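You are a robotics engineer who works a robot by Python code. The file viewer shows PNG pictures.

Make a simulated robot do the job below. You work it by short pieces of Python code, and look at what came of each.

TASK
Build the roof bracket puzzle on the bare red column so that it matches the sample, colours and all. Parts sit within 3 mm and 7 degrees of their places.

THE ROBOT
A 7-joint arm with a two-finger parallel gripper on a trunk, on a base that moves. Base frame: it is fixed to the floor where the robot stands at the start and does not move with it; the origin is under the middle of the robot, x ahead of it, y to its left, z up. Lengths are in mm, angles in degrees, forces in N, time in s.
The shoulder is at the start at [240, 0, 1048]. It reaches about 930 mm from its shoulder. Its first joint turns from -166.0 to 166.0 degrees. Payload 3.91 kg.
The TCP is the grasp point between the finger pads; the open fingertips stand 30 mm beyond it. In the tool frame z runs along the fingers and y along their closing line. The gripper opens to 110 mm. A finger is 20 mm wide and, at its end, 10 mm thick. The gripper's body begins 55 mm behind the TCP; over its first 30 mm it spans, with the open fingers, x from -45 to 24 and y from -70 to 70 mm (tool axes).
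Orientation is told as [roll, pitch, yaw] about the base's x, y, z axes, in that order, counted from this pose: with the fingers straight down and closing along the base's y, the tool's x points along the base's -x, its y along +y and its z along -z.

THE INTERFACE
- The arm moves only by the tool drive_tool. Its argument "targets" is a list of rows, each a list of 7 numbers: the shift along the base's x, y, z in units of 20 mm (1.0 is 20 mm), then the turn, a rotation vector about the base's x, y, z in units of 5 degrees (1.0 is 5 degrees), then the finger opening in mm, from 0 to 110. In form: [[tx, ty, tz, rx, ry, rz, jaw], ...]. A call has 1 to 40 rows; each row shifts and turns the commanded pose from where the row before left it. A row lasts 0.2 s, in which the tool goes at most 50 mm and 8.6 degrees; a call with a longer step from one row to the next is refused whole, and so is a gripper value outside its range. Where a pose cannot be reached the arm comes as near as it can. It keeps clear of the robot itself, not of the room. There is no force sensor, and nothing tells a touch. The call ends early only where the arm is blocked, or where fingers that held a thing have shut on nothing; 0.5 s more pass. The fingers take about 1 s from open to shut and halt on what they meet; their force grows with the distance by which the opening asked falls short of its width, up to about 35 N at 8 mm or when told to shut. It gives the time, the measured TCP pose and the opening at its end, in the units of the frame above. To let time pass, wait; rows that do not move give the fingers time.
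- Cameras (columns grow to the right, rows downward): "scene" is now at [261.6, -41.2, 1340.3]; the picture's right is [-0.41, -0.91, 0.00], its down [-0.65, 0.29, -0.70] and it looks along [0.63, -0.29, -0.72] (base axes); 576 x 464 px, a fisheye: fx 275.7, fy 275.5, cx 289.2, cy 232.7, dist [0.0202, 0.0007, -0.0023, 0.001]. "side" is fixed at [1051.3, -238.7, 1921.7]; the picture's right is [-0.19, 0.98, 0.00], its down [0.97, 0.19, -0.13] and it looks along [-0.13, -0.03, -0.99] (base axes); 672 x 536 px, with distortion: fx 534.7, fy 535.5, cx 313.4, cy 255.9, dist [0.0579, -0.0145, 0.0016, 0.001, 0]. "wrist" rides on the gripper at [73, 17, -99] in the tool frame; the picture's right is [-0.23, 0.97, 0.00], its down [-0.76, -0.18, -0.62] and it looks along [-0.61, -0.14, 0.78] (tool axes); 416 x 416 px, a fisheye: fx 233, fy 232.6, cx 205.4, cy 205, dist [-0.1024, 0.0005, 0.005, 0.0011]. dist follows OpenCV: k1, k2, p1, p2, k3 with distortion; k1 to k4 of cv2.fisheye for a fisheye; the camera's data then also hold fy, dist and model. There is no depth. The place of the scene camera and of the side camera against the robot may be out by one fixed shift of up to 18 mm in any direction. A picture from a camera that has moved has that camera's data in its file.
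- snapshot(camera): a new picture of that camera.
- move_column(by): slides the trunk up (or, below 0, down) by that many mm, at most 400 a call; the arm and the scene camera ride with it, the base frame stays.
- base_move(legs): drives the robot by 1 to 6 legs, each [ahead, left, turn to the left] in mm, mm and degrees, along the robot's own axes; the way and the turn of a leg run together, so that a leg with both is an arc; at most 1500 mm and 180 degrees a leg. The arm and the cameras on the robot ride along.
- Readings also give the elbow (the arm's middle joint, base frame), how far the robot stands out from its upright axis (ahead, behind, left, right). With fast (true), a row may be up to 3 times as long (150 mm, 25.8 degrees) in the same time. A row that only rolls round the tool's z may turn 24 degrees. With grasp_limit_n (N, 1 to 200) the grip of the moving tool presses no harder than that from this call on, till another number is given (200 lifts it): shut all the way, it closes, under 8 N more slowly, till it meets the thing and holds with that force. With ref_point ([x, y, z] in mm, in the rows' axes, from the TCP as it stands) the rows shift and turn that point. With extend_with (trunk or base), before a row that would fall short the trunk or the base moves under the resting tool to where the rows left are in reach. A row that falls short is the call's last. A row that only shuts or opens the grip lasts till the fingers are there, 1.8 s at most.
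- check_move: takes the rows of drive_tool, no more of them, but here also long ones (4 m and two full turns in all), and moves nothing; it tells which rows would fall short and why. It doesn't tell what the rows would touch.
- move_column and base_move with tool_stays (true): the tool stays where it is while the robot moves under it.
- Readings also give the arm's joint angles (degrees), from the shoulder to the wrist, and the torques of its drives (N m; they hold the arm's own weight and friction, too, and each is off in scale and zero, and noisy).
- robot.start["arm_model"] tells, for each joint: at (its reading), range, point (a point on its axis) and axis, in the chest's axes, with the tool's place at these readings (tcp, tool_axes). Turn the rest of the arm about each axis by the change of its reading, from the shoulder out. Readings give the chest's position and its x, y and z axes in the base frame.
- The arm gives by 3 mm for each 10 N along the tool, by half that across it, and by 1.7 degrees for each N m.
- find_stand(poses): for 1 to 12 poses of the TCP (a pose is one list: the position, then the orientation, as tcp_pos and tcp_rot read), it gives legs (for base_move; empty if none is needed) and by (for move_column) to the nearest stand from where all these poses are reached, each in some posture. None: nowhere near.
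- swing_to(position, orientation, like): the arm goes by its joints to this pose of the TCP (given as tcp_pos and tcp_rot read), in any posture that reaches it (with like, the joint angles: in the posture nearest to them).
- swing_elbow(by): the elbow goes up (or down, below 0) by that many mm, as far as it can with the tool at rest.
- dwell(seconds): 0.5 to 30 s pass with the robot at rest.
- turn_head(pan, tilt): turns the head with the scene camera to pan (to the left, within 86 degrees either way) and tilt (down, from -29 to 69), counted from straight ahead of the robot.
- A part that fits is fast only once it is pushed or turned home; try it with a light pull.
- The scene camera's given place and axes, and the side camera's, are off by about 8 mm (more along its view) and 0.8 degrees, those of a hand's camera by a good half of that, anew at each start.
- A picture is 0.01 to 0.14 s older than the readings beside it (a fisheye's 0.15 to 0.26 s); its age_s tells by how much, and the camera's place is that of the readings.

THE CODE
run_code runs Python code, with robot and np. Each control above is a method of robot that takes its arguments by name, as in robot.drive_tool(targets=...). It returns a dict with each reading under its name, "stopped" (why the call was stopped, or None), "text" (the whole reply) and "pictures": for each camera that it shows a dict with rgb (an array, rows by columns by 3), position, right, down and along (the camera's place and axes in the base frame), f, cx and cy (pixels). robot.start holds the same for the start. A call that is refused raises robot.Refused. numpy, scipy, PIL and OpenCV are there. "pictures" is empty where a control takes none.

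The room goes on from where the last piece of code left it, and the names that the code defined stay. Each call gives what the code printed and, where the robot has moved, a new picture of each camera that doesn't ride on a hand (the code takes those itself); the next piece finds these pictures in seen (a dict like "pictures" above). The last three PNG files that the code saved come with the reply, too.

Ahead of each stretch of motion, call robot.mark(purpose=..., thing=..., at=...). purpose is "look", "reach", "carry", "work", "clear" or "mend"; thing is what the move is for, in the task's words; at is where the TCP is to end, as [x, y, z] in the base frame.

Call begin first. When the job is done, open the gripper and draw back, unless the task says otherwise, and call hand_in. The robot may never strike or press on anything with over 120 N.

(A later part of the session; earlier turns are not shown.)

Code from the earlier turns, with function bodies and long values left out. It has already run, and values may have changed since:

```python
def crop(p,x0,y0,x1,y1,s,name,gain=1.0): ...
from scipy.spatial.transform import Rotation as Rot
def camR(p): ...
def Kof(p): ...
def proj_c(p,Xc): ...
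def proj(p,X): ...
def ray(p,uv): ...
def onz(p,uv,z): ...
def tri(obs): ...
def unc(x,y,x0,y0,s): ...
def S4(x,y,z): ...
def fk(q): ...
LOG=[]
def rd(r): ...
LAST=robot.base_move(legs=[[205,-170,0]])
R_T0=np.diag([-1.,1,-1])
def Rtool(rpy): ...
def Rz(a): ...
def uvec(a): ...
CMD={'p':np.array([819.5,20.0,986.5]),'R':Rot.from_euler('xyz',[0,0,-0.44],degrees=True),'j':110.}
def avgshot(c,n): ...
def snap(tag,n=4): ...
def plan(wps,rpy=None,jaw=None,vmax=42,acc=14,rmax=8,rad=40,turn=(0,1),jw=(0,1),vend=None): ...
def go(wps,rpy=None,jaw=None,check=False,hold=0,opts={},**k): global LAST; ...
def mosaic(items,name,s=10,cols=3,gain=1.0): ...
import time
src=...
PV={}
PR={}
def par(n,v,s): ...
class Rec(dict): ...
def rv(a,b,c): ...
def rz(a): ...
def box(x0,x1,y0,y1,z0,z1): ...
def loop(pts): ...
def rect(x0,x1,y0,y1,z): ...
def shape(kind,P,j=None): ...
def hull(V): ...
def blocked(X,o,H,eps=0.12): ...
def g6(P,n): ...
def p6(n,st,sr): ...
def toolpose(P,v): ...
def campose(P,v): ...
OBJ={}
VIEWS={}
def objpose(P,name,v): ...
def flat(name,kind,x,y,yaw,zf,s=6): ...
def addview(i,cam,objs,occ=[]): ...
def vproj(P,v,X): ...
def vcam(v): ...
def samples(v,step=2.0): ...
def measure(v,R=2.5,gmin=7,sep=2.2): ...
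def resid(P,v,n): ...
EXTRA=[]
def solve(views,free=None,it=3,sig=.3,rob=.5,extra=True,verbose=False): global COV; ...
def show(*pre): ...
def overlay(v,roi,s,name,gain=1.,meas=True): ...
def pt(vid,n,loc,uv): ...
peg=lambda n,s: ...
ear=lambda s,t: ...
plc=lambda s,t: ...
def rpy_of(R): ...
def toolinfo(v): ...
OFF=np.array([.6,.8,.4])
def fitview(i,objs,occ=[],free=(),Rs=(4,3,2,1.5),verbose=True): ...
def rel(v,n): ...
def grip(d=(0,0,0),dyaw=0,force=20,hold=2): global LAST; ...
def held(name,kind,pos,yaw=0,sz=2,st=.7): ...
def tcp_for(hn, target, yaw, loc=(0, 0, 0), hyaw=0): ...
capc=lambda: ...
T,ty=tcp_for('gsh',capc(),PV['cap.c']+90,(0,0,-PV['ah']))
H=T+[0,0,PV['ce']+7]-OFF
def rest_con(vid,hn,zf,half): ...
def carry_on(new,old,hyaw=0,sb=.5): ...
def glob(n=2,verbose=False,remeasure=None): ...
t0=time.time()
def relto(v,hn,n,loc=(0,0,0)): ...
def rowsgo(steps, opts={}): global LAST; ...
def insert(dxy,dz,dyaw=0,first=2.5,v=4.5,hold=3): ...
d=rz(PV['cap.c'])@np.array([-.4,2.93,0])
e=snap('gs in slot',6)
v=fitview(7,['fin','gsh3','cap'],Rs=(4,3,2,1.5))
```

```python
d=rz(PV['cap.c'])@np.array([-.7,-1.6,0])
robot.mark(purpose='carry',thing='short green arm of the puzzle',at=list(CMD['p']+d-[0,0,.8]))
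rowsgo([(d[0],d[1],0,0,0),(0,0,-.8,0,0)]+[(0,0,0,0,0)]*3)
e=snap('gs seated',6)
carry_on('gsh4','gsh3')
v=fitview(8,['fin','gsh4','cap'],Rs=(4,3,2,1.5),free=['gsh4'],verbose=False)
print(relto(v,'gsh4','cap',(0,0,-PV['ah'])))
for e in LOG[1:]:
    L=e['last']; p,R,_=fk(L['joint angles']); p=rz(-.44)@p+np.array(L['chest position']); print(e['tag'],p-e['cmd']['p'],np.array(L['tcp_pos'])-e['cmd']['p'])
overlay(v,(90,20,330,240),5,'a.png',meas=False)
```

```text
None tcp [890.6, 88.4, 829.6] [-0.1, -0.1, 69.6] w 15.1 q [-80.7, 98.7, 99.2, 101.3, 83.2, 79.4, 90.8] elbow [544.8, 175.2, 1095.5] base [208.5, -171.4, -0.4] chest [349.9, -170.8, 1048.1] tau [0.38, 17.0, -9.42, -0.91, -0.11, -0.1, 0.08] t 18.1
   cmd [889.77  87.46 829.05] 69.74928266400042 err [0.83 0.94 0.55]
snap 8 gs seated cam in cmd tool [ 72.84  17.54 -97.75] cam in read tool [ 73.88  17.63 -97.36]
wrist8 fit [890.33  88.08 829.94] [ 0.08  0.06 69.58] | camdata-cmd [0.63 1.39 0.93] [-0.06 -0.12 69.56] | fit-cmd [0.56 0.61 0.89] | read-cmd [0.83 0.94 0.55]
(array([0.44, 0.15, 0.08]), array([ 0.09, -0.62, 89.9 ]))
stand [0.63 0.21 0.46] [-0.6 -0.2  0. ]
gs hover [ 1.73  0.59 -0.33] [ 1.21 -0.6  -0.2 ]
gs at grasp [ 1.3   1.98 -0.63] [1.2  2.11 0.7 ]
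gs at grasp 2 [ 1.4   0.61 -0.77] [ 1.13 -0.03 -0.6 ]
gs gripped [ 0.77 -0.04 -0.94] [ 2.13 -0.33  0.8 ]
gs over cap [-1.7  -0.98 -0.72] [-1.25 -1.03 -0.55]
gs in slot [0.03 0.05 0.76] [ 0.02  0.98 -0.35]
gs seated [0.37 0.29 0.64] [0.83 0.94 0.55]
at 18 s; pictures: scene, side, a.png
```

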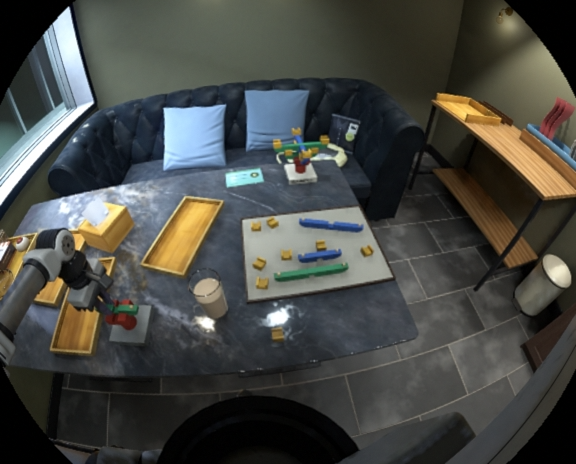

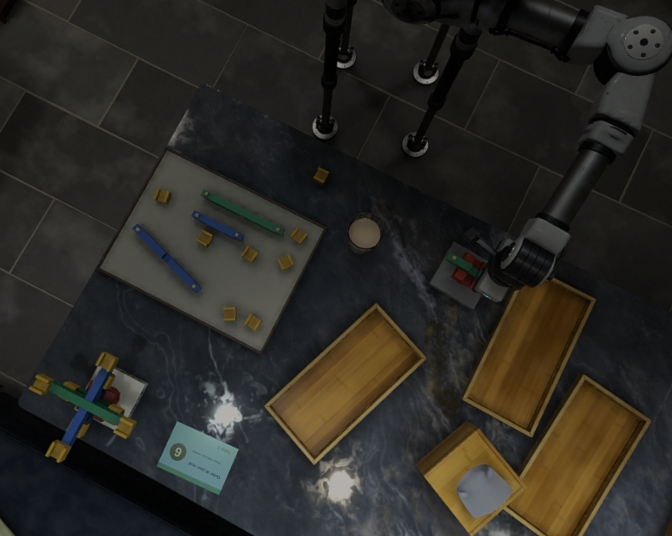

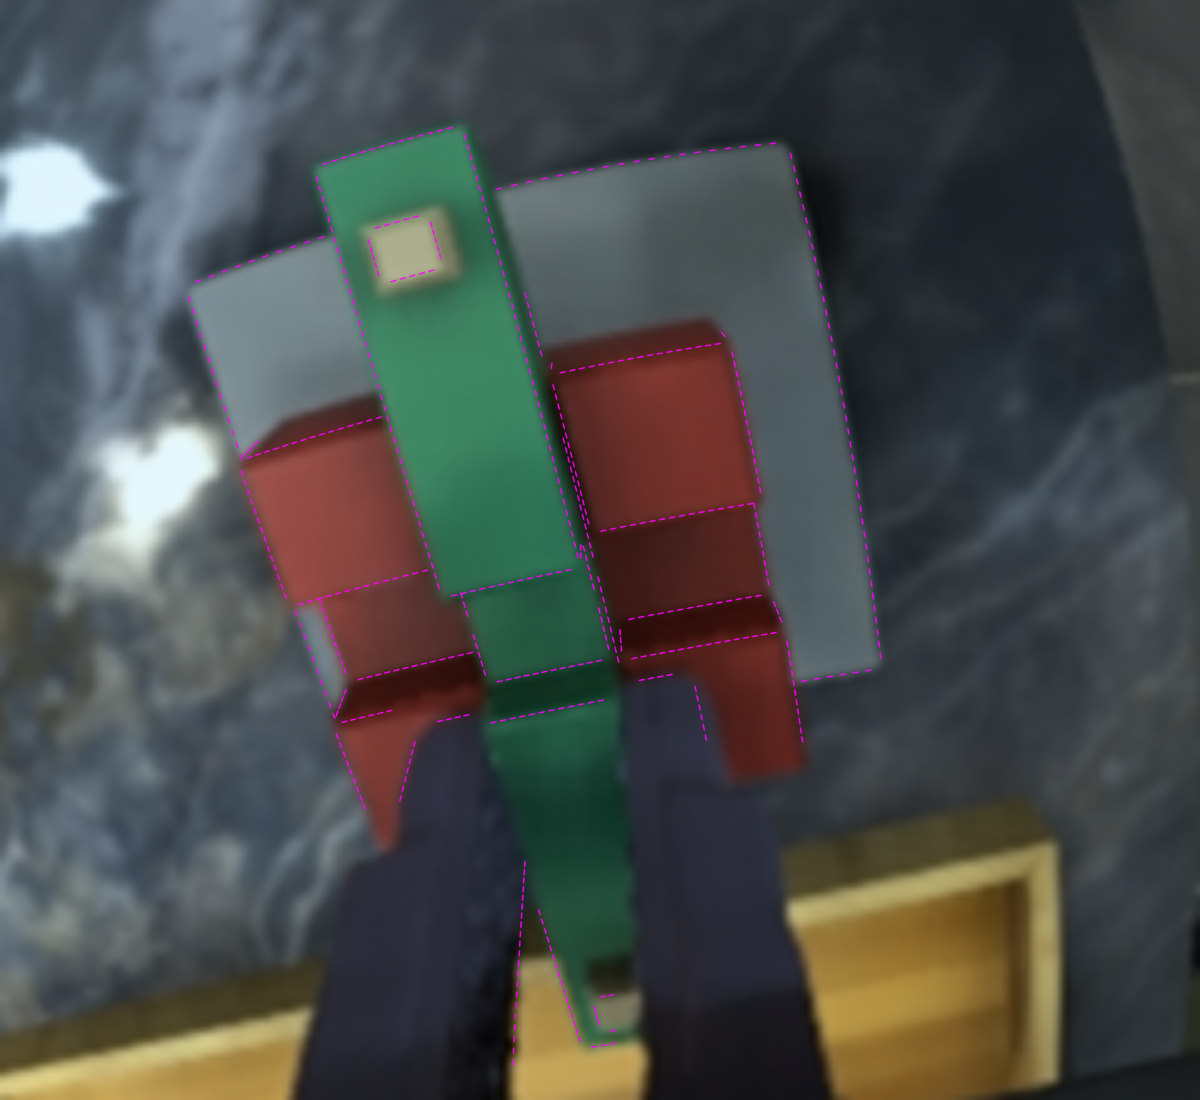

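```python
robot.mark(purpose='clear',thing='short green arm of the puzzle',at=list(CMD['p']))
rowsgo([(0,0,0,0,32),(0,0,0,0,32)])
e=snap('gs released',6)
def oncap(name,kind,x,y,yaw,zf,tilt=0):
    par(name+'.x',x,1);par(name+'.y',y,1);par(name+'.c',0,1.5 if kind!='blk' else 4);par(name+'.z',0,tilt);par(name+'.a',0,tilt);par(name+'.b',0,tilt)
    def f(P,v):
        Rc=rz(P['cap.c']); dR,dt=g6(P,name+'.'); return Rc@rz(yaw)@dR,np.array([P['cap.x'],P['cap.y'],P['zc']+zf(P)])+Rc@dt
    OBJ[name]=(kind,f)
oncap('GS','gs',.4,.1,90,lambda P:P['ah'])
v=fitview(9,['fin','GS','cap'],free=['GS'],verbose=False)
glob(2); show('','wrist.','cap','GS','bs.','B.','gl.'); toolinfo(v)
overlay(v,(90,20,330,240),5,'a.png',meas=False)
def sideview(i,objs,roi=(90,140,340,360),s=4,name='b.png',cam='side'):
    u=addview(i,cam,objs); VIEWS.pop(u['id']); overlay(u,roi,s,name,1.8 if cam=='side' else 1.1,False)
sideview(9,['bs','gl','bl']+list('ABCDEFGH'))
```

```text
None tcp [891.5, 87.1, 829.0] [-0.1, -0.1, 69.6] w 32.0 q [-80.5, 98.6, 99.3, 101.2, 83.2, 79.3, 90.8] elbow [544.7, 174.1, 1097.2] base [208.5, -171.4, -0.4] chest [350.0, -170.8, 1048.1] tau [0.12, 17.06, -9.69, -0.77, -0.03, -0.07, 0.09] t 19.1
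   cmd [889.77  87.46 829.05] 69.74928266400042 err [ 1.73 -0.36 -0.05]
snap 9 gs released cam in cmd tool [ 72.99  16.53 -97.65] cam in read tool [ 73.13  17.91 -97.86]
wrist9 fit [891.44  87.77 828.49] [ 0.06  0.15 69.54] | camdata-cmd [1.48 0.77 0.74] [-0.   -0.07 69.49] | fit-cmd [ 1.67  0.31 -0.55] | read-cmd [ 1.73 -0.36 -0.05]
Ls=125.72(0.15)  Ll=205.91(0.29)  pxs=50.12(0.06)  pxl=90.04(0.15)  aw=16.05(0.03)  ah=23.05(0.07)  an=17.02(0.05)  nd=11.20(0.09)  pw=6.43(0.03)  ph=7.74(0.06)  bx=26.13(0.04)  by=28.60(0.05)  bg=18.25(0.05)  bh=21.08(0.06)  bf=11.50(0.07)  cw=59.55(0.08)  cg=17.37(0.06)  ce=11.66(0.11)  plw=109.64(0.15)  plz=60.28(0.20)  mx=302.00(0.00)  my=396.00(0.00)  fx=9.62(0.05)  fy=0.63(0.04)  fz=29.99(0.20)  ft=9.27(0.08)  ft2=9.46(0.09)  zt=707.95(0.40)  zH=699.34(0.52)  zc=784.97(0.38)  zm=705.00(0.00)
wrist.x=-0.46(0.13)  wrist.y=0.41(0.11)  wrist.z=-1.68(0.25)  wrist.a=0.02(0.04)  wrist.b=-0.25(0.05)  wrist.c=-0.43(0.04)
cap.x=882.93(0.23)  cap.y=69.63(0.26)  cap.c=-20.19(0.07)
GS.x=0.45(0.06)  GS.y=-0.06(0.07)  GS.c=-0.04(0.08)  GS.z=0.00(0.00)  GS.a=0.00(0.00)  GS.b=0.00(0.00)
bs.x=882.25(0.33)  bs.y=-487.57(0.33)  bs.c=74.36(0.11)
B.x=915.47(0.35)  B.y=-510.63(0.35)  B.c=71.66(0.41)
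gl.x=841.34(0.31)  gl.y=-439.28(0.33)  gl.c=74.62(0.08)
wrist9 fit [891.34  87.91 828.99] [ 0.04  0.08 69.49] | camdata-cmd [1.48 0.77 0.74] [-0.   -0.07 69.49] | fit-cmd [ 1.57  0.45 -0.06] | read-cmd [ 1.73 -0.36 -0.05]
at 19 s; pictures: scene, side, a.png, b.png
```

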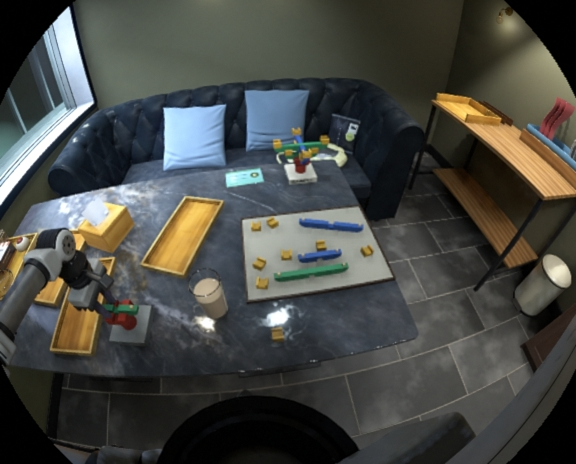

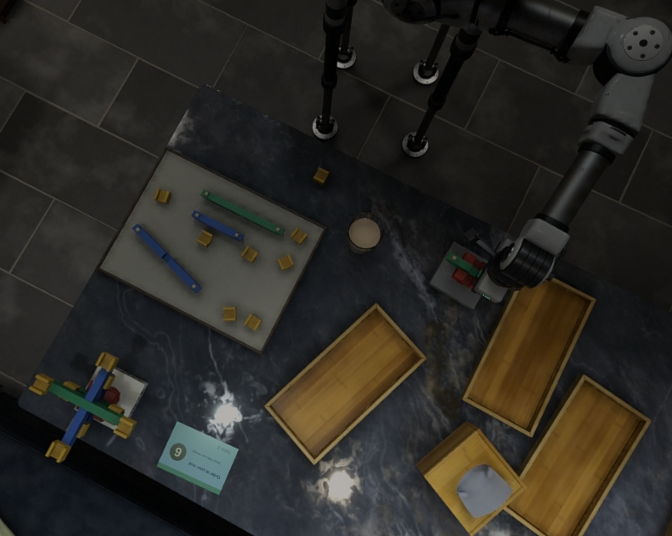

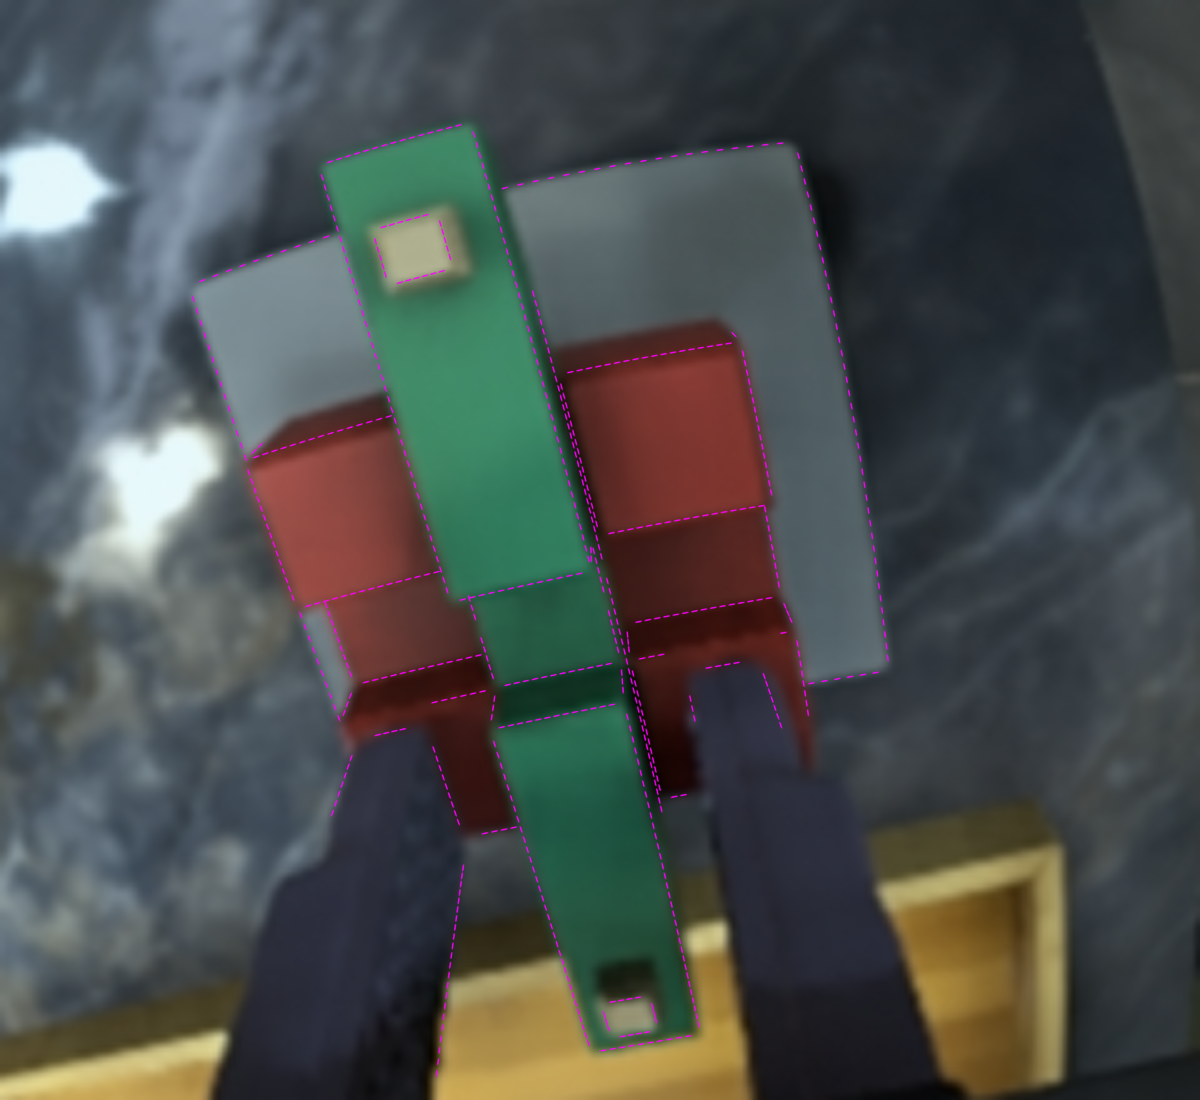

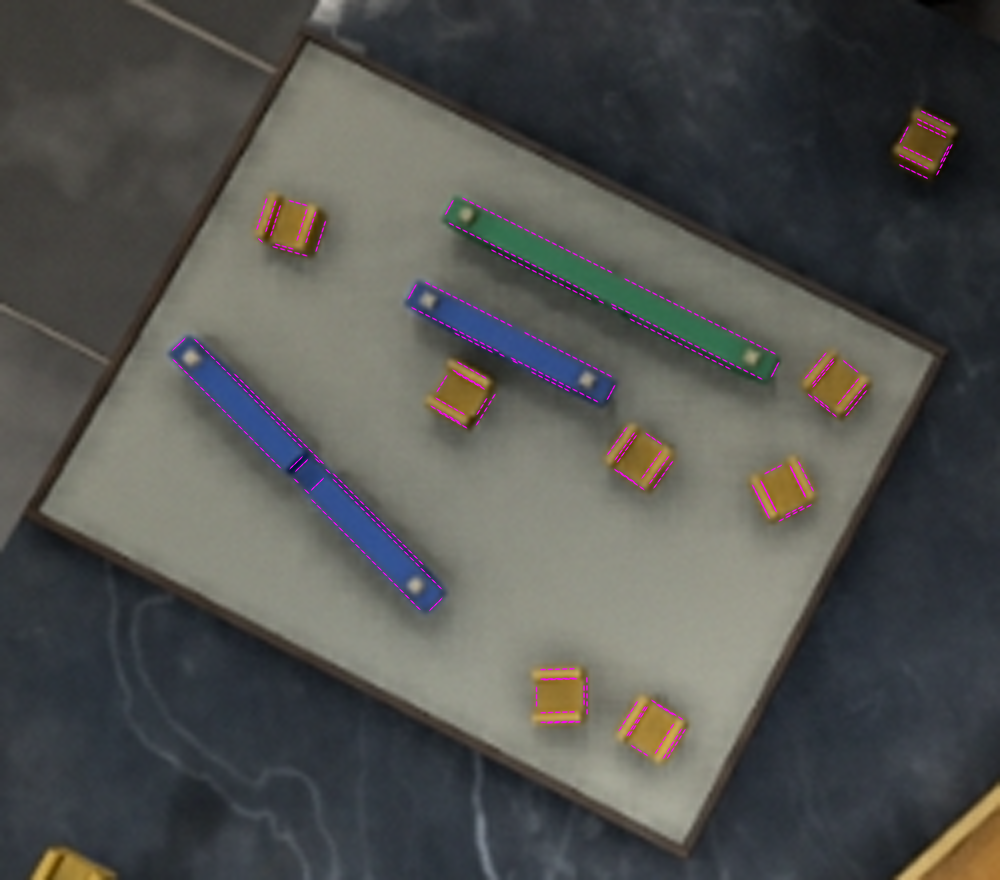

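```python
OFF=np.array([.7,.6,.4])
def via(a,b,z=905):
    # way point that passes the glass on its far side and above it
    return [max(925,(a[0]+b[0])/2),-168,z]
g=np.array([PV['bs.x'],PV['bs.y'],PV['zt']+PV['ah']+21.3])+21.5*uvec(PV['bs.c'])
robot.mark(purpose='reach',thing='short blue arm of the puzzle',at=list(g))
G=g-OFF
go([CMD['p']+[0,0,70],via(CMD['p'],G,915),G+[0,0,105],G],[0,0,PV['bs.c']+.15],32,rad=55,turn=(.15,.8),hold=3)
e=snap('bs at grasp',6)
v=fitview(10,['fin','bs','gl','bl']+list('ABCDEFG'),verbose=False)
print(rel(v,'bs'))
overlay(v,(60,0,416,260),3.5,'a.png',meas=False)
```

```text
None tcp [888.7, -468.7, 752.5] [0.1, -0.1, 74.4] w 32.0 q [-11.7, 95.4, 108.3, 95.3, 86.1, 71.4, 23.1] elbow [810.9, -134.0, 1072.0] base [208.5, -171.4, -0.4] chest [349.9, -170.8, 1048.1] tau [0.23, 18.72, -9.37, -0.52, 0.0, -0.05, 0.08] t 24.0
   rows 24 cmd [ 887.34 -467.47  751.9 ] [ 0.    0.   74.51] err [ 1.36 -1.23  0.6 ]
snap 10 bs at grasp cam in cmd tool [ 73.21  18.05 -96.8 ] cam in read tool [ 72.26  19.71 -96.29]
wrist10 fit [ 888.35 -466.79  752.74] [-0.08 -0.08 74.47] | camdata-cmd [-0.38  1.41  0.01] [ 0.1  -0.19 74.38] | fit-cmd [1.   0.68 0.84] | read-cmd [ 1.36 -1.23  0.6 ]
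(array([-21.68,   0.34, -21.71]), array([ 0.08,  0.08, -0.11]))
at 24 s; pictures: scene, side, a.png
```

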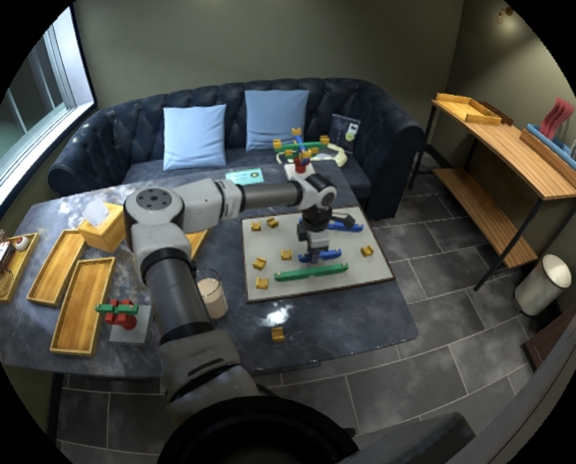

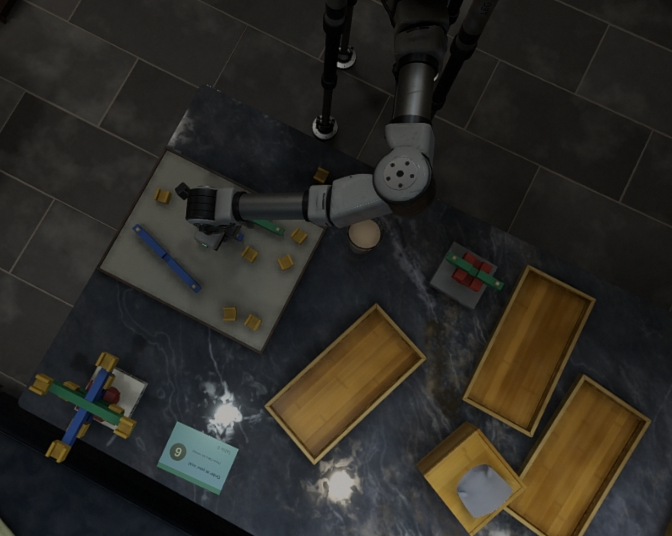

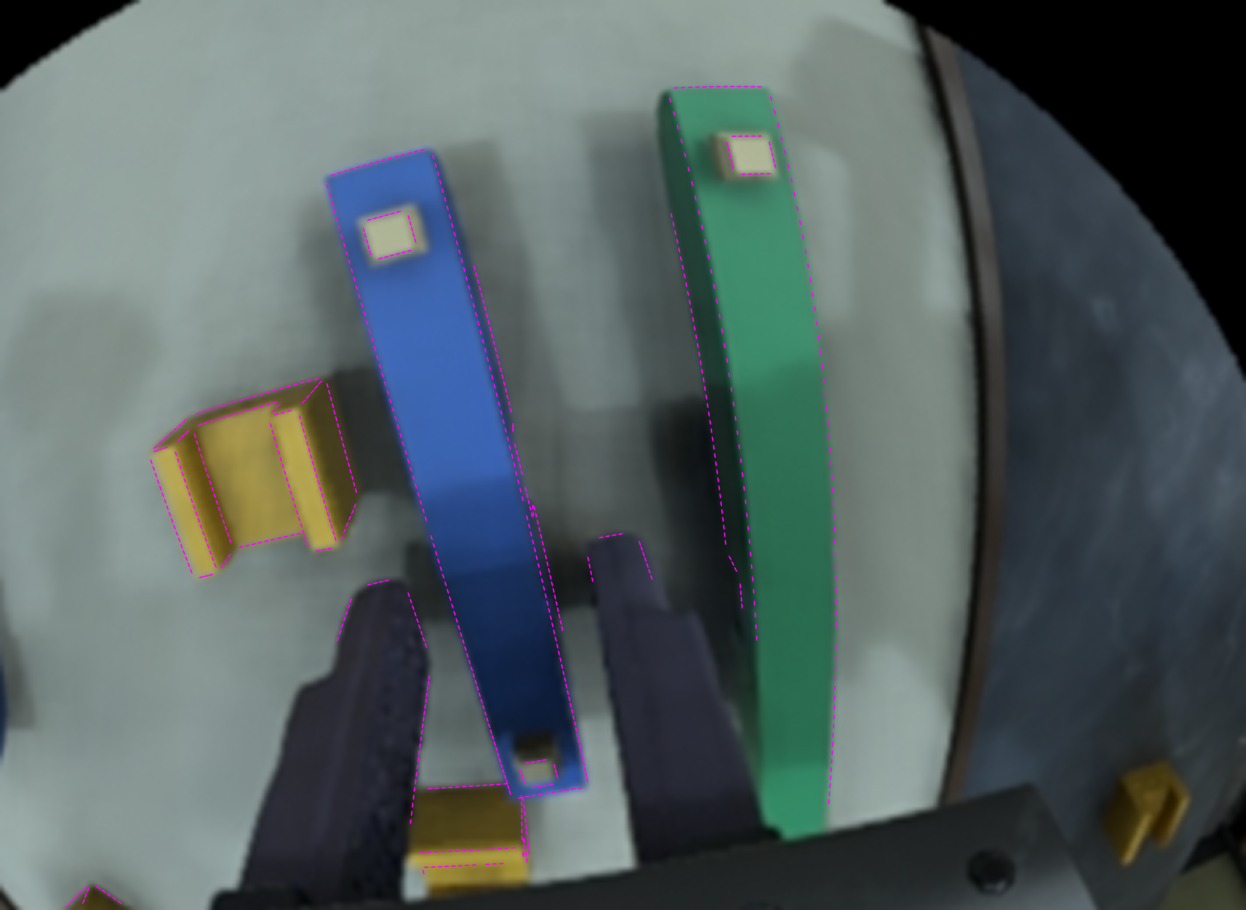

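```python
grip()
e=snap('bs gripped',6)
held('bsh','bs',rel(v,'bs')[0]*[1,0,1]); rest_con('wrist11','bsh',lambda P:P['zt']+P['ah'],40)
v=fitview(11,['fin','bsh','gl','bl']+list('ABCDEFG'),free=['bsh'],verbose=False); glob(1); show('bsh'); toolinfo(v)
assert 13.5<LAST['grip_width']<16.5
def wpose(n,loc=(0,0,0)):
    R,t=objpose(PV,n,None); return R@np.array(loc,float)+t,np.degrees(np.arctan2(R[1,0],R[0,0]))
T,ty=tcp_for('bsh',capc()+rz(PV['cap.c'])@[.3,0,0],PV['cap.c']+180,(0,0,-PV['ah'])); print(T,ty)
robot.mark(purpose='carry',thing='short blue arm of the puzzle',at=list(T))
H=T+[0,0,27.5]-OFF
go([CMD['p']+[0,0,110],via(CMD['p'],H,925),H+[0,0,55],H],[0,0,ty],rad=60,turn=(.15,.85),hold=3)
e=snap('bs over cap',6)
carry_on('bsh2','bsh')
v=fitview(12,['fin','bsh2','cap','GS'],Rs=(5,4,3,2,1.5),verbose=False); glob(2)
show('','wrist.','cap','GS','bsh2'); toolinfo(v); print(relto(v,'bsh2','cap',(0,0,-PV['ah'])))
overlay(v,(70,20,350,240),4.4,'a.png',meas=False); crop(e['wrist'],70,20,350,240,4.4,'b.png')
```

```text
None tcp [888.7, -468.7, 752.6] [0.1, -0.1, 74.4] w 15.0 q [-11.7, 95.4, 108.3, 95.4, 86.1, 71.4, 23.1] elbow [810.9, -134.0, 1072.0] base [208.5, -171.4, -0.4] chest [349.9, -170.8, 1048.1] tau [0.37, 18.28, -9.27, -0.73, 0.0, -0.03, 0.07] t 25.8
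snap 11 bs gripped cam in cmd tool [ 73.21  18.05 -97.  ] cam in read tool [ 72.26  19.71 -96.39]
wrist11 fit [ 888.77 -466.94  753.39] [ 0.21 -0.11 74.48] | camdata-cmd [-0.36  1.41  0.22] [ 0.09 -0.19 74.37] | fit-cmd [1.43 0.53 1.49] | read-cmd [ 1.36 -1.23  0.7 ]
bsh.x=-21.87(0.10)  bsh.y=0.05(0.06)  bsh.z=-21.96(0.28)  bsh.a=0.50(0.27)  bsh.b=-0.02(0.13)  bsh.c=-0.20(0.07)
wrist11 fit [ 887.85 -466.48  752.8 ] [ 0.06 -0.09 74.42] | camdata-cmd [-0.36  1.41  0.22] [ 0.09 -0.19 74.37] | fit-cmd [0.51 0.99 0.9 ] | read-cmd [ 1.36 -1.23  0.7 ]
[862.76  77.3  830.11] 159.9755512727285
None tcp [862.8, 76.1, 856.7] [0.0, 0.0, 159.7] w 15.0 q [-84.8, 102.3, 97.1, 107.7, 80.2, 79.6, -1.5] elbow [520.5, 175.8, 1123.8] base [208.5, -171.4, -0.4] chest [349.9, -170.8, 1048.0] tau [0.31, 16.77, -9.63, -1.34, -0.05, -0.02, 0.06] t 30.7
   rows 24 cmd [862.06  76.7  857.21] [  0.     0.   159.98] err [ 0.74 -0.6  -0.51]
snap 12 bs over cap cam in cmd tool [ 73.09  18.49 -97.69] cam in read tool [ 72.28  17.83 -98.2 ]
wrist12 fit [863.76  77.7  857.08] [  0.16  -0.35 159.87] | camdata-cmd [-1.44 -0.38  0.83] [  0.02  -0.11 159.69] | fit-cmd [ 1.7   1.   -0.13] | read-cmd [ 0.74 -0.6  -0.51]
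Ls=125.60(0.12)  Ll=205.58(0.19)  pxs=50.06(0.05)  pxl=90.10(0.09)  aw=16.01(0.03)  ah=23.19(0.05)  an=17.04(0.05)  nd=11.47(0.07)  pw=6.50(0.02)  ph=7.77(0.05)  bx=26.11(0.04)  by=28.48(0.04)  bg=18.29(0.04)  bh=21.15(0.05)  bf=11.50(0.06)  cw=59.50(0.07)  cg=17.25(0.06)  ce=11.29(0.10)  plw=109.53(0.13)  plz=60.44(0.19)  mx=302.00(0.00)  my=396.00(0.00)  fx=9.65(0.05)  fy=0.69(0.04)  fz=30.01(0.19)  ft=9.27(0.07)  ft2=9.47(0.08)  zt=707.86(0.34)  zH=699.27(0.48)  zc=785.66(0.34)  zm=705.00(0.00)
wrist.x=-0.34(0.12)  wrist.y=0.43(0.10)  wrist.z=-1.86(0.24)  wrist.a=0.03(0.03)  wrist.b=-0.24(0.04)  wrist.c=-0.43(0.04)
cap.x=882.41(0.21)  cap.y=69.25(0.23)  cap.c=-20.20(0.06)
GS.x=0.30(0.05)  GS.y=-0.28(0.05)  GS.c=-0.16(0.07)  GS.z=0.00(0.00)  GS.a=0.00(0.00)  GS.b=0.00(0.00)
bsh2.x=-22.10(0.10)  bsh2.y=0.18(0.06)  bsh2.z=-21.54(0.30)  bsh2.a=0.43(0.19)  bsh2.b=0.11(0.22)  bsh2.c=0.09(0.08)
wrist12 fit [862.82  77.4  857.25] [  0.15  -0.25 159.81] | camdata-cmd [-1.44 -0.38  0.83] [  0.02  -0.11 159.69] | fit-cmd [0.76 0.7  0.04] | read-cmd [ 0.74 -0.6  -0.51]
(array([ 0.75,  0.42, 26.77]), array([   0.58,   -0.14, -179.89]))
at 31 s; pictures: scene, side, a.png, b.png
```

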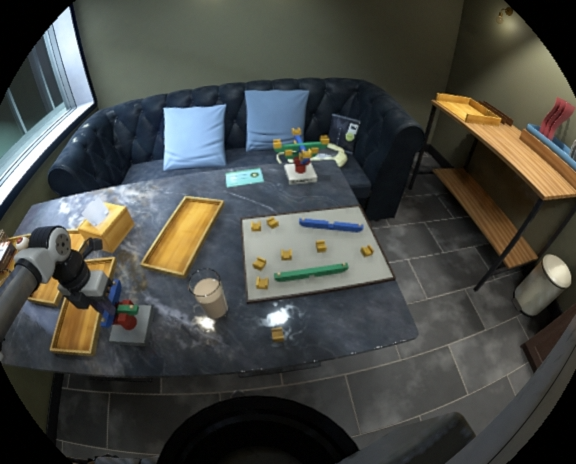

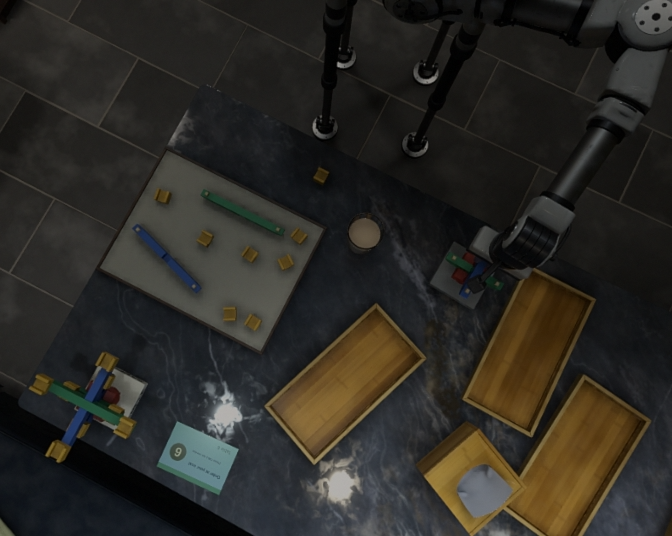

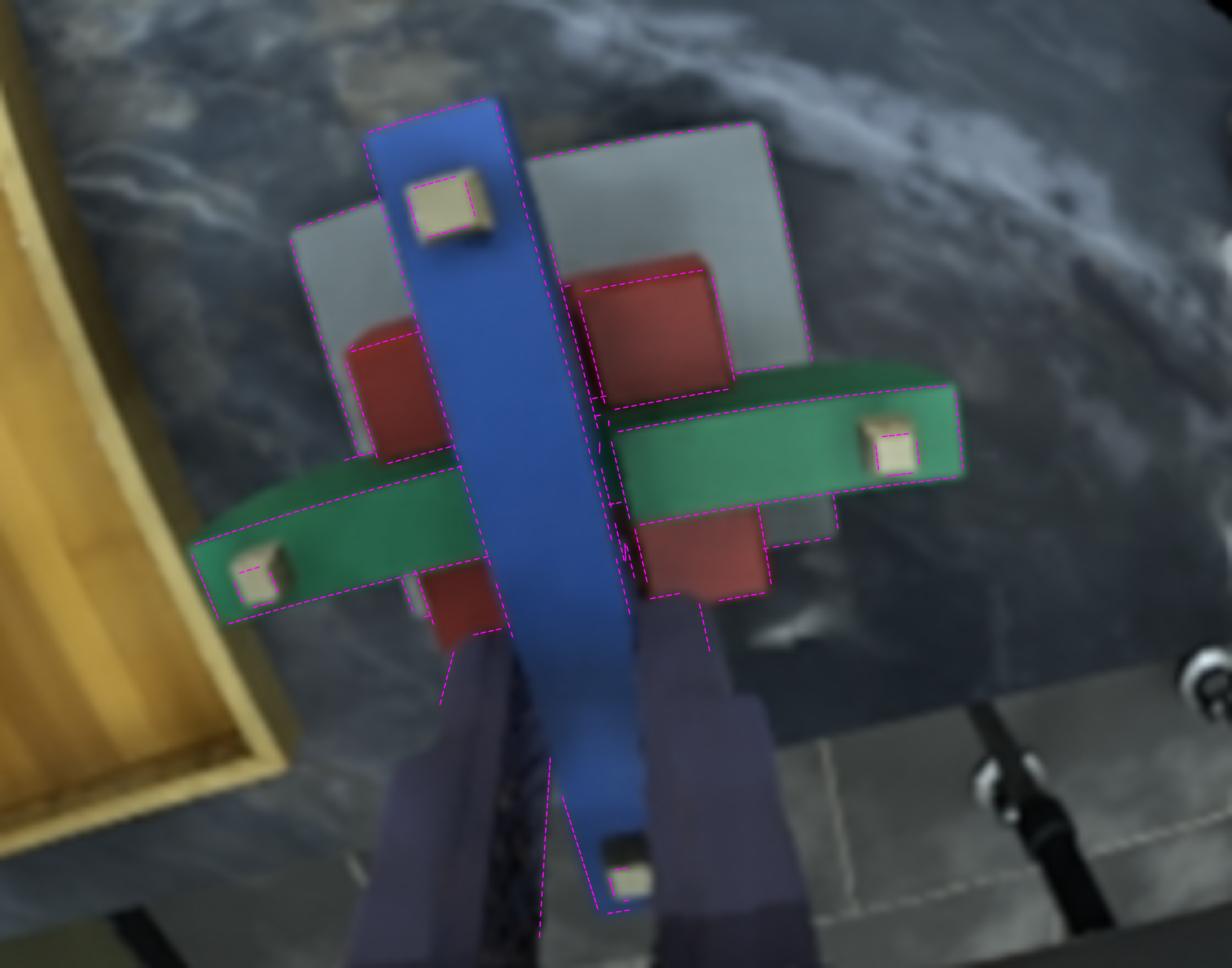

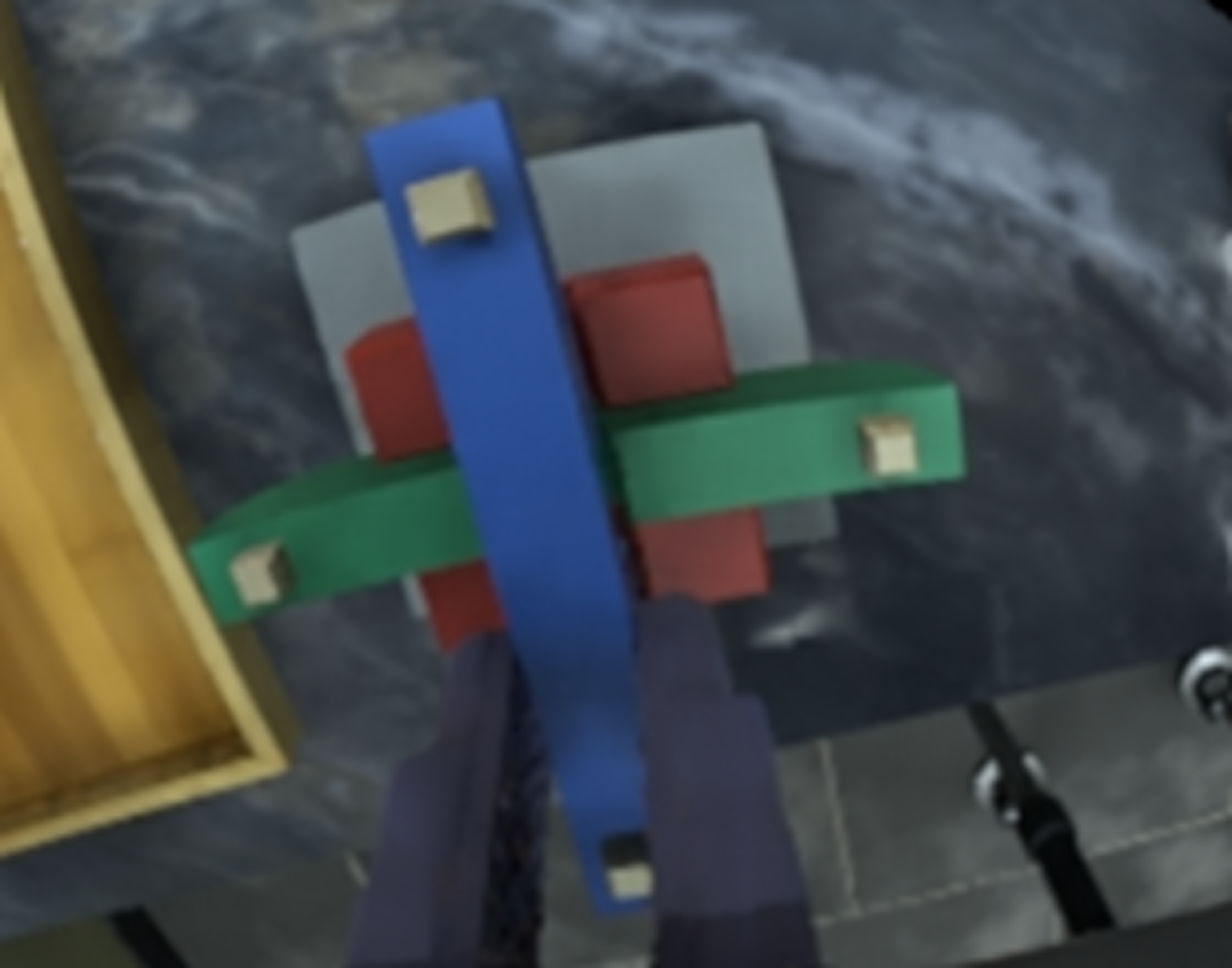

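```python
for v_ in VIEWS.values():
    if v_['cam']=='wrist':
        for k in 'xyz':
            if PR[v_['id']+'.'+k][1]==.5: PR[v_['id']+'.'+k]=(0,.8)
src=src.replace("p6(v['id']+'.',0.5,0.12)","p6(v['id']+'.',0.8,0.12)")
exec(src[src.index('def addview'):src.index('def vproj')])
glob(1)
def hist(a=3):
    for i,e in enumerate(LOG):
        if i<a or 'wrist%d'%i not in VIEWS: continue
        L=e['last']; p,R,_=fk(L['joint angles']); p=rz(-.44)@p+np.array(L['chest position']); u=VIEWS['wrist%d'%i]
        print('%-16s'%e['tag'],'fit',toolpose(PV,u)[1]-e['cmd']['p'],'fk',p-e['cmd']['p'],'read',np.array(L['tcp_pos'])-e['cmd']['p'],'cam',u['pt']-e['cmd']['p'],'rot',rpy_of(toolpose(PV,u)[0])-[0,0,(e['cmd']['yaw']+180)%360-180])
hist()
v=VIEWS['wrist12']; show('','wrist.','cap','GS','bsh'); print(relto(v,'bsh2','cap',(0,0,-PV['ah'])))
a=LOG[11]['wrist'];b=LOG[12]['wrist']
mosaic([(a,172,62,25),(b,172,62,25),(a,212,215,25),(b,212,215,25)],'a.png',cols=2)
```

```text
gs at grasp      fit [-0.25  1.16  3.31] fk [ 1.3   1.98 -0.63] read [1.2  2.11 0.7 ] cam [1.01 1.55 0.51] rot [ 0.04 -0.31  0.01]
gs at grasp 2    fit [1.75 4.33 0.33] fk [ 1.4   0.61 -0.77] read [ 1.13 -0.03 -0.6 ] cam [ 0.18  0.07 -0.08] rot [ 0.05 -0.24  0.03]
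gs gripped       fit [0.46 0.85 0.43] fk [ 0.77 -0.04 -0.94] read [ 2.13 -0.33  0.8 ] cam [0.64 0.89 1.15] rot [ 0.01 -0.23 -0.  ]
gs over cap      fit [-1.39 -0.58  0.13] fk [-1.7  -0.98 -0.72] read [-1.25 -1.03 -0.55] cam [-1.03  0.09  0.32] rot [ 0.07  0.03 -0.15]
gs in slot       fit [-0.3   0.78  1.19] fk [0.03 0.05 0.76] read [ 0.02  0.98 -0.35] cam [0.11 1.   1.14] rot [ 0.28  0.09 -0.22]
gs seated        fit [0.11 0.62 1.13] fk [0.37 0.29 0.64] read [0.83 0.94 0.55] cam [0.63 1.39 0.93] rot [ 0.07  0.02 -0.22]
gs released      fit [ 1.09  0.07 -0.04] fk [ 1.43 -0.91 -0.53] read [ 1.73 -0.36 -0.05] cam [1.48 0.77 0.74] rot [-0.02  0.03 -0.35]
bs at grasp      fit [0.24 1.   0.72] fk [ 0.99 -0.9   1.17] read [ 1.36 -1.23  0.6 ] cam [-0.38  1.41  0.01] rot [-0.07 -0.07 -0.06]
bs gripped       fit [0.36 1.04 1.01] fk [ 0.25 -1.02  1.11] read [ 1.36 -1.23  0.7 ] cam [-0.36  1.41  0.22] rot [-0.02 -0.06 -0.08]
bs over cap      fit [ 0.96  0.65 -0.15] fk [ 0.25 -0.06 -0.62] read [ 0.74 -0.6  -0.51] cam [-1.44 -0.38  0.83] rot [ 0.17 -0.27 -0.17]
Ls=125.60(0.14)  Ll=205.57(0.24)  pxs=50.07(0.06)  pxl=90.10(0.11)  aw=16.01(0.03)  ah=23.18(0.06)  an=17.04(0.05)  nd=11.46(0.07)  pw=6.51(0.02)  ph=7.77(0.05)  bx=26.11(0.04)  by=28.47(0.05)  bg=18.29(0.05)  bh=21.16(0.06)  bf=11.51(0.06)  cw=59.52(0.08)  cg=17.25(0.06)  ce=11.28(0.10)  plw=109.56(0.15)  plz=60.46(0.20)  mx=302.00(0.00)  my=396.00(0.00)  fx=9.64(0.05)  fy=0.66(0.04)  fz=30.00(0.19)  ft=9.27(0.07)  ft2=9.47(0.08)  zt=707.93(0.43)  zH=699.27(0.54)  zc=785.37(0.41)  zm=705.00(0.00)
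wrist.x=-0.43(0.12)  wrist.y=0.44(0.10)  wrist.z=-1.77(0.24)  wrist.a=0.04(0.03)  wrist.b=-0.24(0.04)  wrist.c=-0.43(0.04)
cap.x=882.51(0.30)  cap.y=69.21(0.34)  cap.c=-20.21(0.06)
GS.x=0.30(0.05)  GS.y=-0.28(0.05)  GS.c=-0.17(0.07)  GS.z=0.00(0.00)  GS.a=0.00(0.00)  GS.b=0.00(0.00)
bsh.x=-21.99(0.11)  bsh.y=0.10(0.06)  bsh.z=-21.73(0.28)  bsh.a=0.44(0.21)  bsh.b=-0.08(0.13)  bsh.c=-0.10(0.07)  bsh2.x=-22.03(0.11)  bsh2.y=0.18(0.06)  bsh2.z=-21.63(0.31)  bsh2.a=0.41(0.19)  bsh2.b=0.11(0.22)  bsh2.c=0.10(0.08)
(array([ 0.77,  0.44, 26.77]), array([   0.58,   -0.17, -179.89]))
at 31 s; pictures: a.png
```

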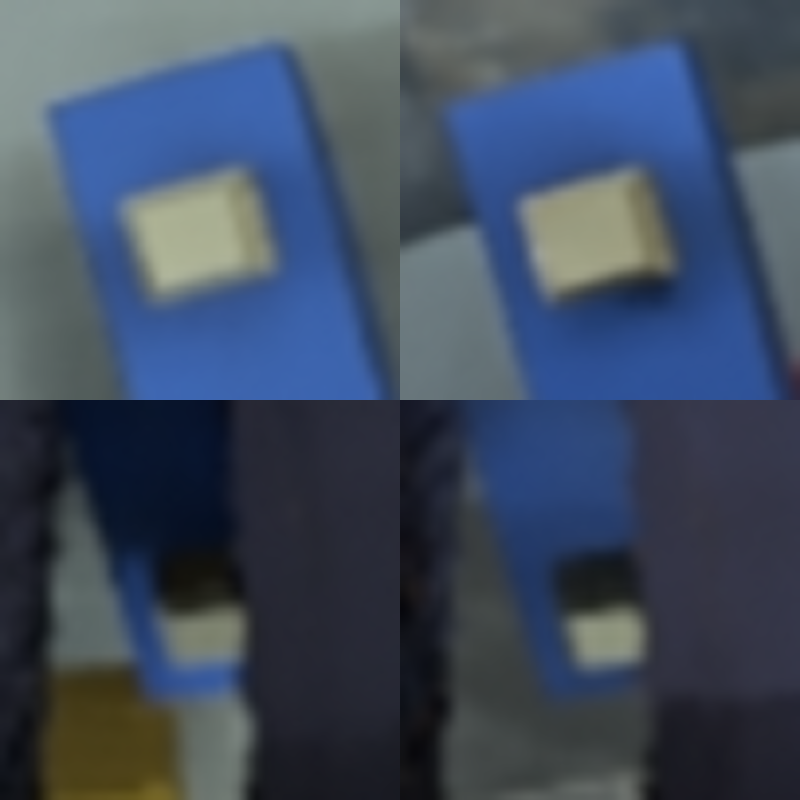

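```python
src=src.replace("E+=loop(rect(s*px-pw,s*px+pw,-pw,pw,ph))","pb=P['pb']/2; pc=P['pc']; E+=loop(rect(s*px-pw,s*px+pw,-pw,pw,ph))+loop(rect(s*px-pb,s*px+pb,-pb,pb,pc))+loop(rect(s*px-pb,s*px+pb,-pb,pb,0))").replace("box(s*px-pw,s*px+pw,-pw,pw,0,ph)","box(s*px-pb,s*px+pb,-pb,pb,-1,pc)+rect(s*px-pw,s*px+pw,-pw,pw,ph)")
exec(src[src.index('def shape'):src.index('def hull')])
par('pb',8,.5); par('pc',5.8,1); PV['pw']=6
for k in list(PR):
    if k.endswith('.a') and k[2]=='h': PR[k]=(0,.15)
def held(name,kind,pos,yaw=0,sz=2,st=.7):
    for k,x,s in zip('xyz',pos,(3,1,sz)): par(name+'.'+k,x,s)
    par(name+'.a',0,.15);par(name+'.b',0,st);par(name+'.c',0,.5)
    def f(P,v):
        R,t=toolpose(P,v); F=R@R_T0.T; dR,dt=g6(P,name+'.'); return F@dR@rz(yaw),t+F@dt
    OBJ[name]=(kind,f)
glob(3); show('','wrist.','cap','GS','bsh')
r,a=relto(v,'bsh2','cap',(0,0,-PV['ah'])); print(r,a)
d=rz(PV['cap.c'])@np.array([PV['GS.x']-r[0],PV['GS.y']/2-r[1],0])*.75
assert np.linalg.norm(d)<1.2
insert(d,r[2]-14,0)
e=snap('bs in notch',6)
v=fitview(13,['fin','bsh2','cap','GS'],verbose=False); glob(2,remeasure=[v]); hist(12)
show('GS','bsh2'); print(relto(v,'bsh2','cap',(0,0,-PV['ah'])))
overlay(v,(70,20,350,240),4.4,'a.png',meas=False)
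```

```text
Ls=125.62(0.14)  Ll=205.60(0.24)  pxs=50.00(0.06)  pxl=89.83(0.11)  aw=16.03(0.03)  ah=23.20(0.06)  an=17.06(0.05)  nd=11.55(0.07)  pw=6.00(0.04)  ph=7.46(0.05)  bx=26.10(0.04)  by=28.46(0.05)  bg=18.28(0.05)  bh=21.14(0.06)  bf=11.48(0.06)  cw=59.47(0.08)  cg=17.25(0.06)  ce=11.28(0.10)  plw=109.52(0.15)  plz=60.52(0.20)  mx=302.00(0.00)  my=396.00(0.00)  fx=9.63(0.05)  fy=0.66(0.04)  fz=30.01(0.19)  ft=9.28(0.07)  ft2=9.48(0.08)  zt=707.97(0.43)  zH=699.35(0.54)  zc=785.52(0.41)  zm=705.00(0.00)  pb=7.82(0.04)  pc=5.11(0.07)
wrist.x=-0.45(0.12)  wrist.y=0.36(0.10)  wrist.z=-1.80(0.24)  wrist.a=0.01(0.03)  wrist.b=-0.23(0.04)  wrist.c=-0.44(0.04)
cap.x=882.51(0.30)  cap.y=69.19(0.34)  cap.c=-20.20(0.06)
GS.x=0.24(0.05)  GS.y=-0.25(0.05)  GS.c=-0.19(0.07)  GS.z=0.00(0.00)  GS.a=0.00(0.00)  GS.b=0.00(0.00)
bsh.x=-21.90(0.11)  bsh.y=0.20(0.06)  bsh.z=-21.59(0.28)  bsh.a=-0.03(0.13)  bsh.b=-0.01(0.13)  bsh.c=-0.07(0.08)  bsh2.x=-22.00(0.11)  bsh2.y=0.17(0.06)  bsh2.z=-21.60(0.31)  bsh2.a=0.02(0.12)  bsh2.b=-0.21(0.27)  bsh2.c=-0.06(0.09)
[ 0.4   0.69 26.46] [  0.2   -0.41 179.93]
None tcp [862.7, 76.5, 845.1] [0.0, 0.1, 159.7] w 15.0 q [-84.6, 101.5, 98.3, 107.9, 81.4, 78.7, -1.8] elbow [523.0, 175.2, 1114.6] base [208.5, -171.4, -0.4] chest [349.9, -170.8, 1048.0] tau [0.18, 16.98, -9.67, -1.24, -0.05, -0.05, 0.08] t 32.4
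   cmd [861.74  76.16 844.75] 159.9755512727285 err [0.96 0.34 0.35]
snap 13 bs in notch cam in cmd tool [ 72.86  16.94 -97.95] cam in read tool [ 72.33  17.24 -97.47]
wrist13 fit [862.56  77.14 845.13] [  0.14  -0.19 159.78] | camdata-cmd [-0.92  1.06  0.92] [ -0.01   0.02 159.75] | fit-cmd [0.82 0.97 0.37] | read-cmd [0.96 0.34 0.35]
bs over cap      fit [ 0.39  0.84 -0.29] fk [ 0.25 -0.06 -0.62] read [ 0.74 -0.6  -0.51] cam [-1.44 -0.38  0.83] rot [ 0.17 -0.12 -0.21]
bs in notch      fit [0.46 1.   0.43] fk [ 0.08 -0.07 -0.3 ] read [0.96 0.34 0.35] cam [-0.92  1.06  0.92] rot [ 0.13 -0.12 -0.21]
GS.x=0.13(0.05)  GS.y=-0.30(0.04)  GS.c=-0.22(0.06)  GS.z=0.00(0.00)  GS.a=0.00(0.00)  GS.b=0.00(0.00)
bsh2.x=-22.05(0.10)  bsh2.y=0.13(0.05)  bsh2.z=-21.57(0.30)  bsh2.a=0.02(0.12)  bsh2.b=-0.30(0.22)  bsh2.c=-0.06(0.07)
(array([ 0.17,  0.3 , 14.66]), array([  0.15,  -0.42, 179.89]))
at 32 s; pictures: scene, side, a.png
```

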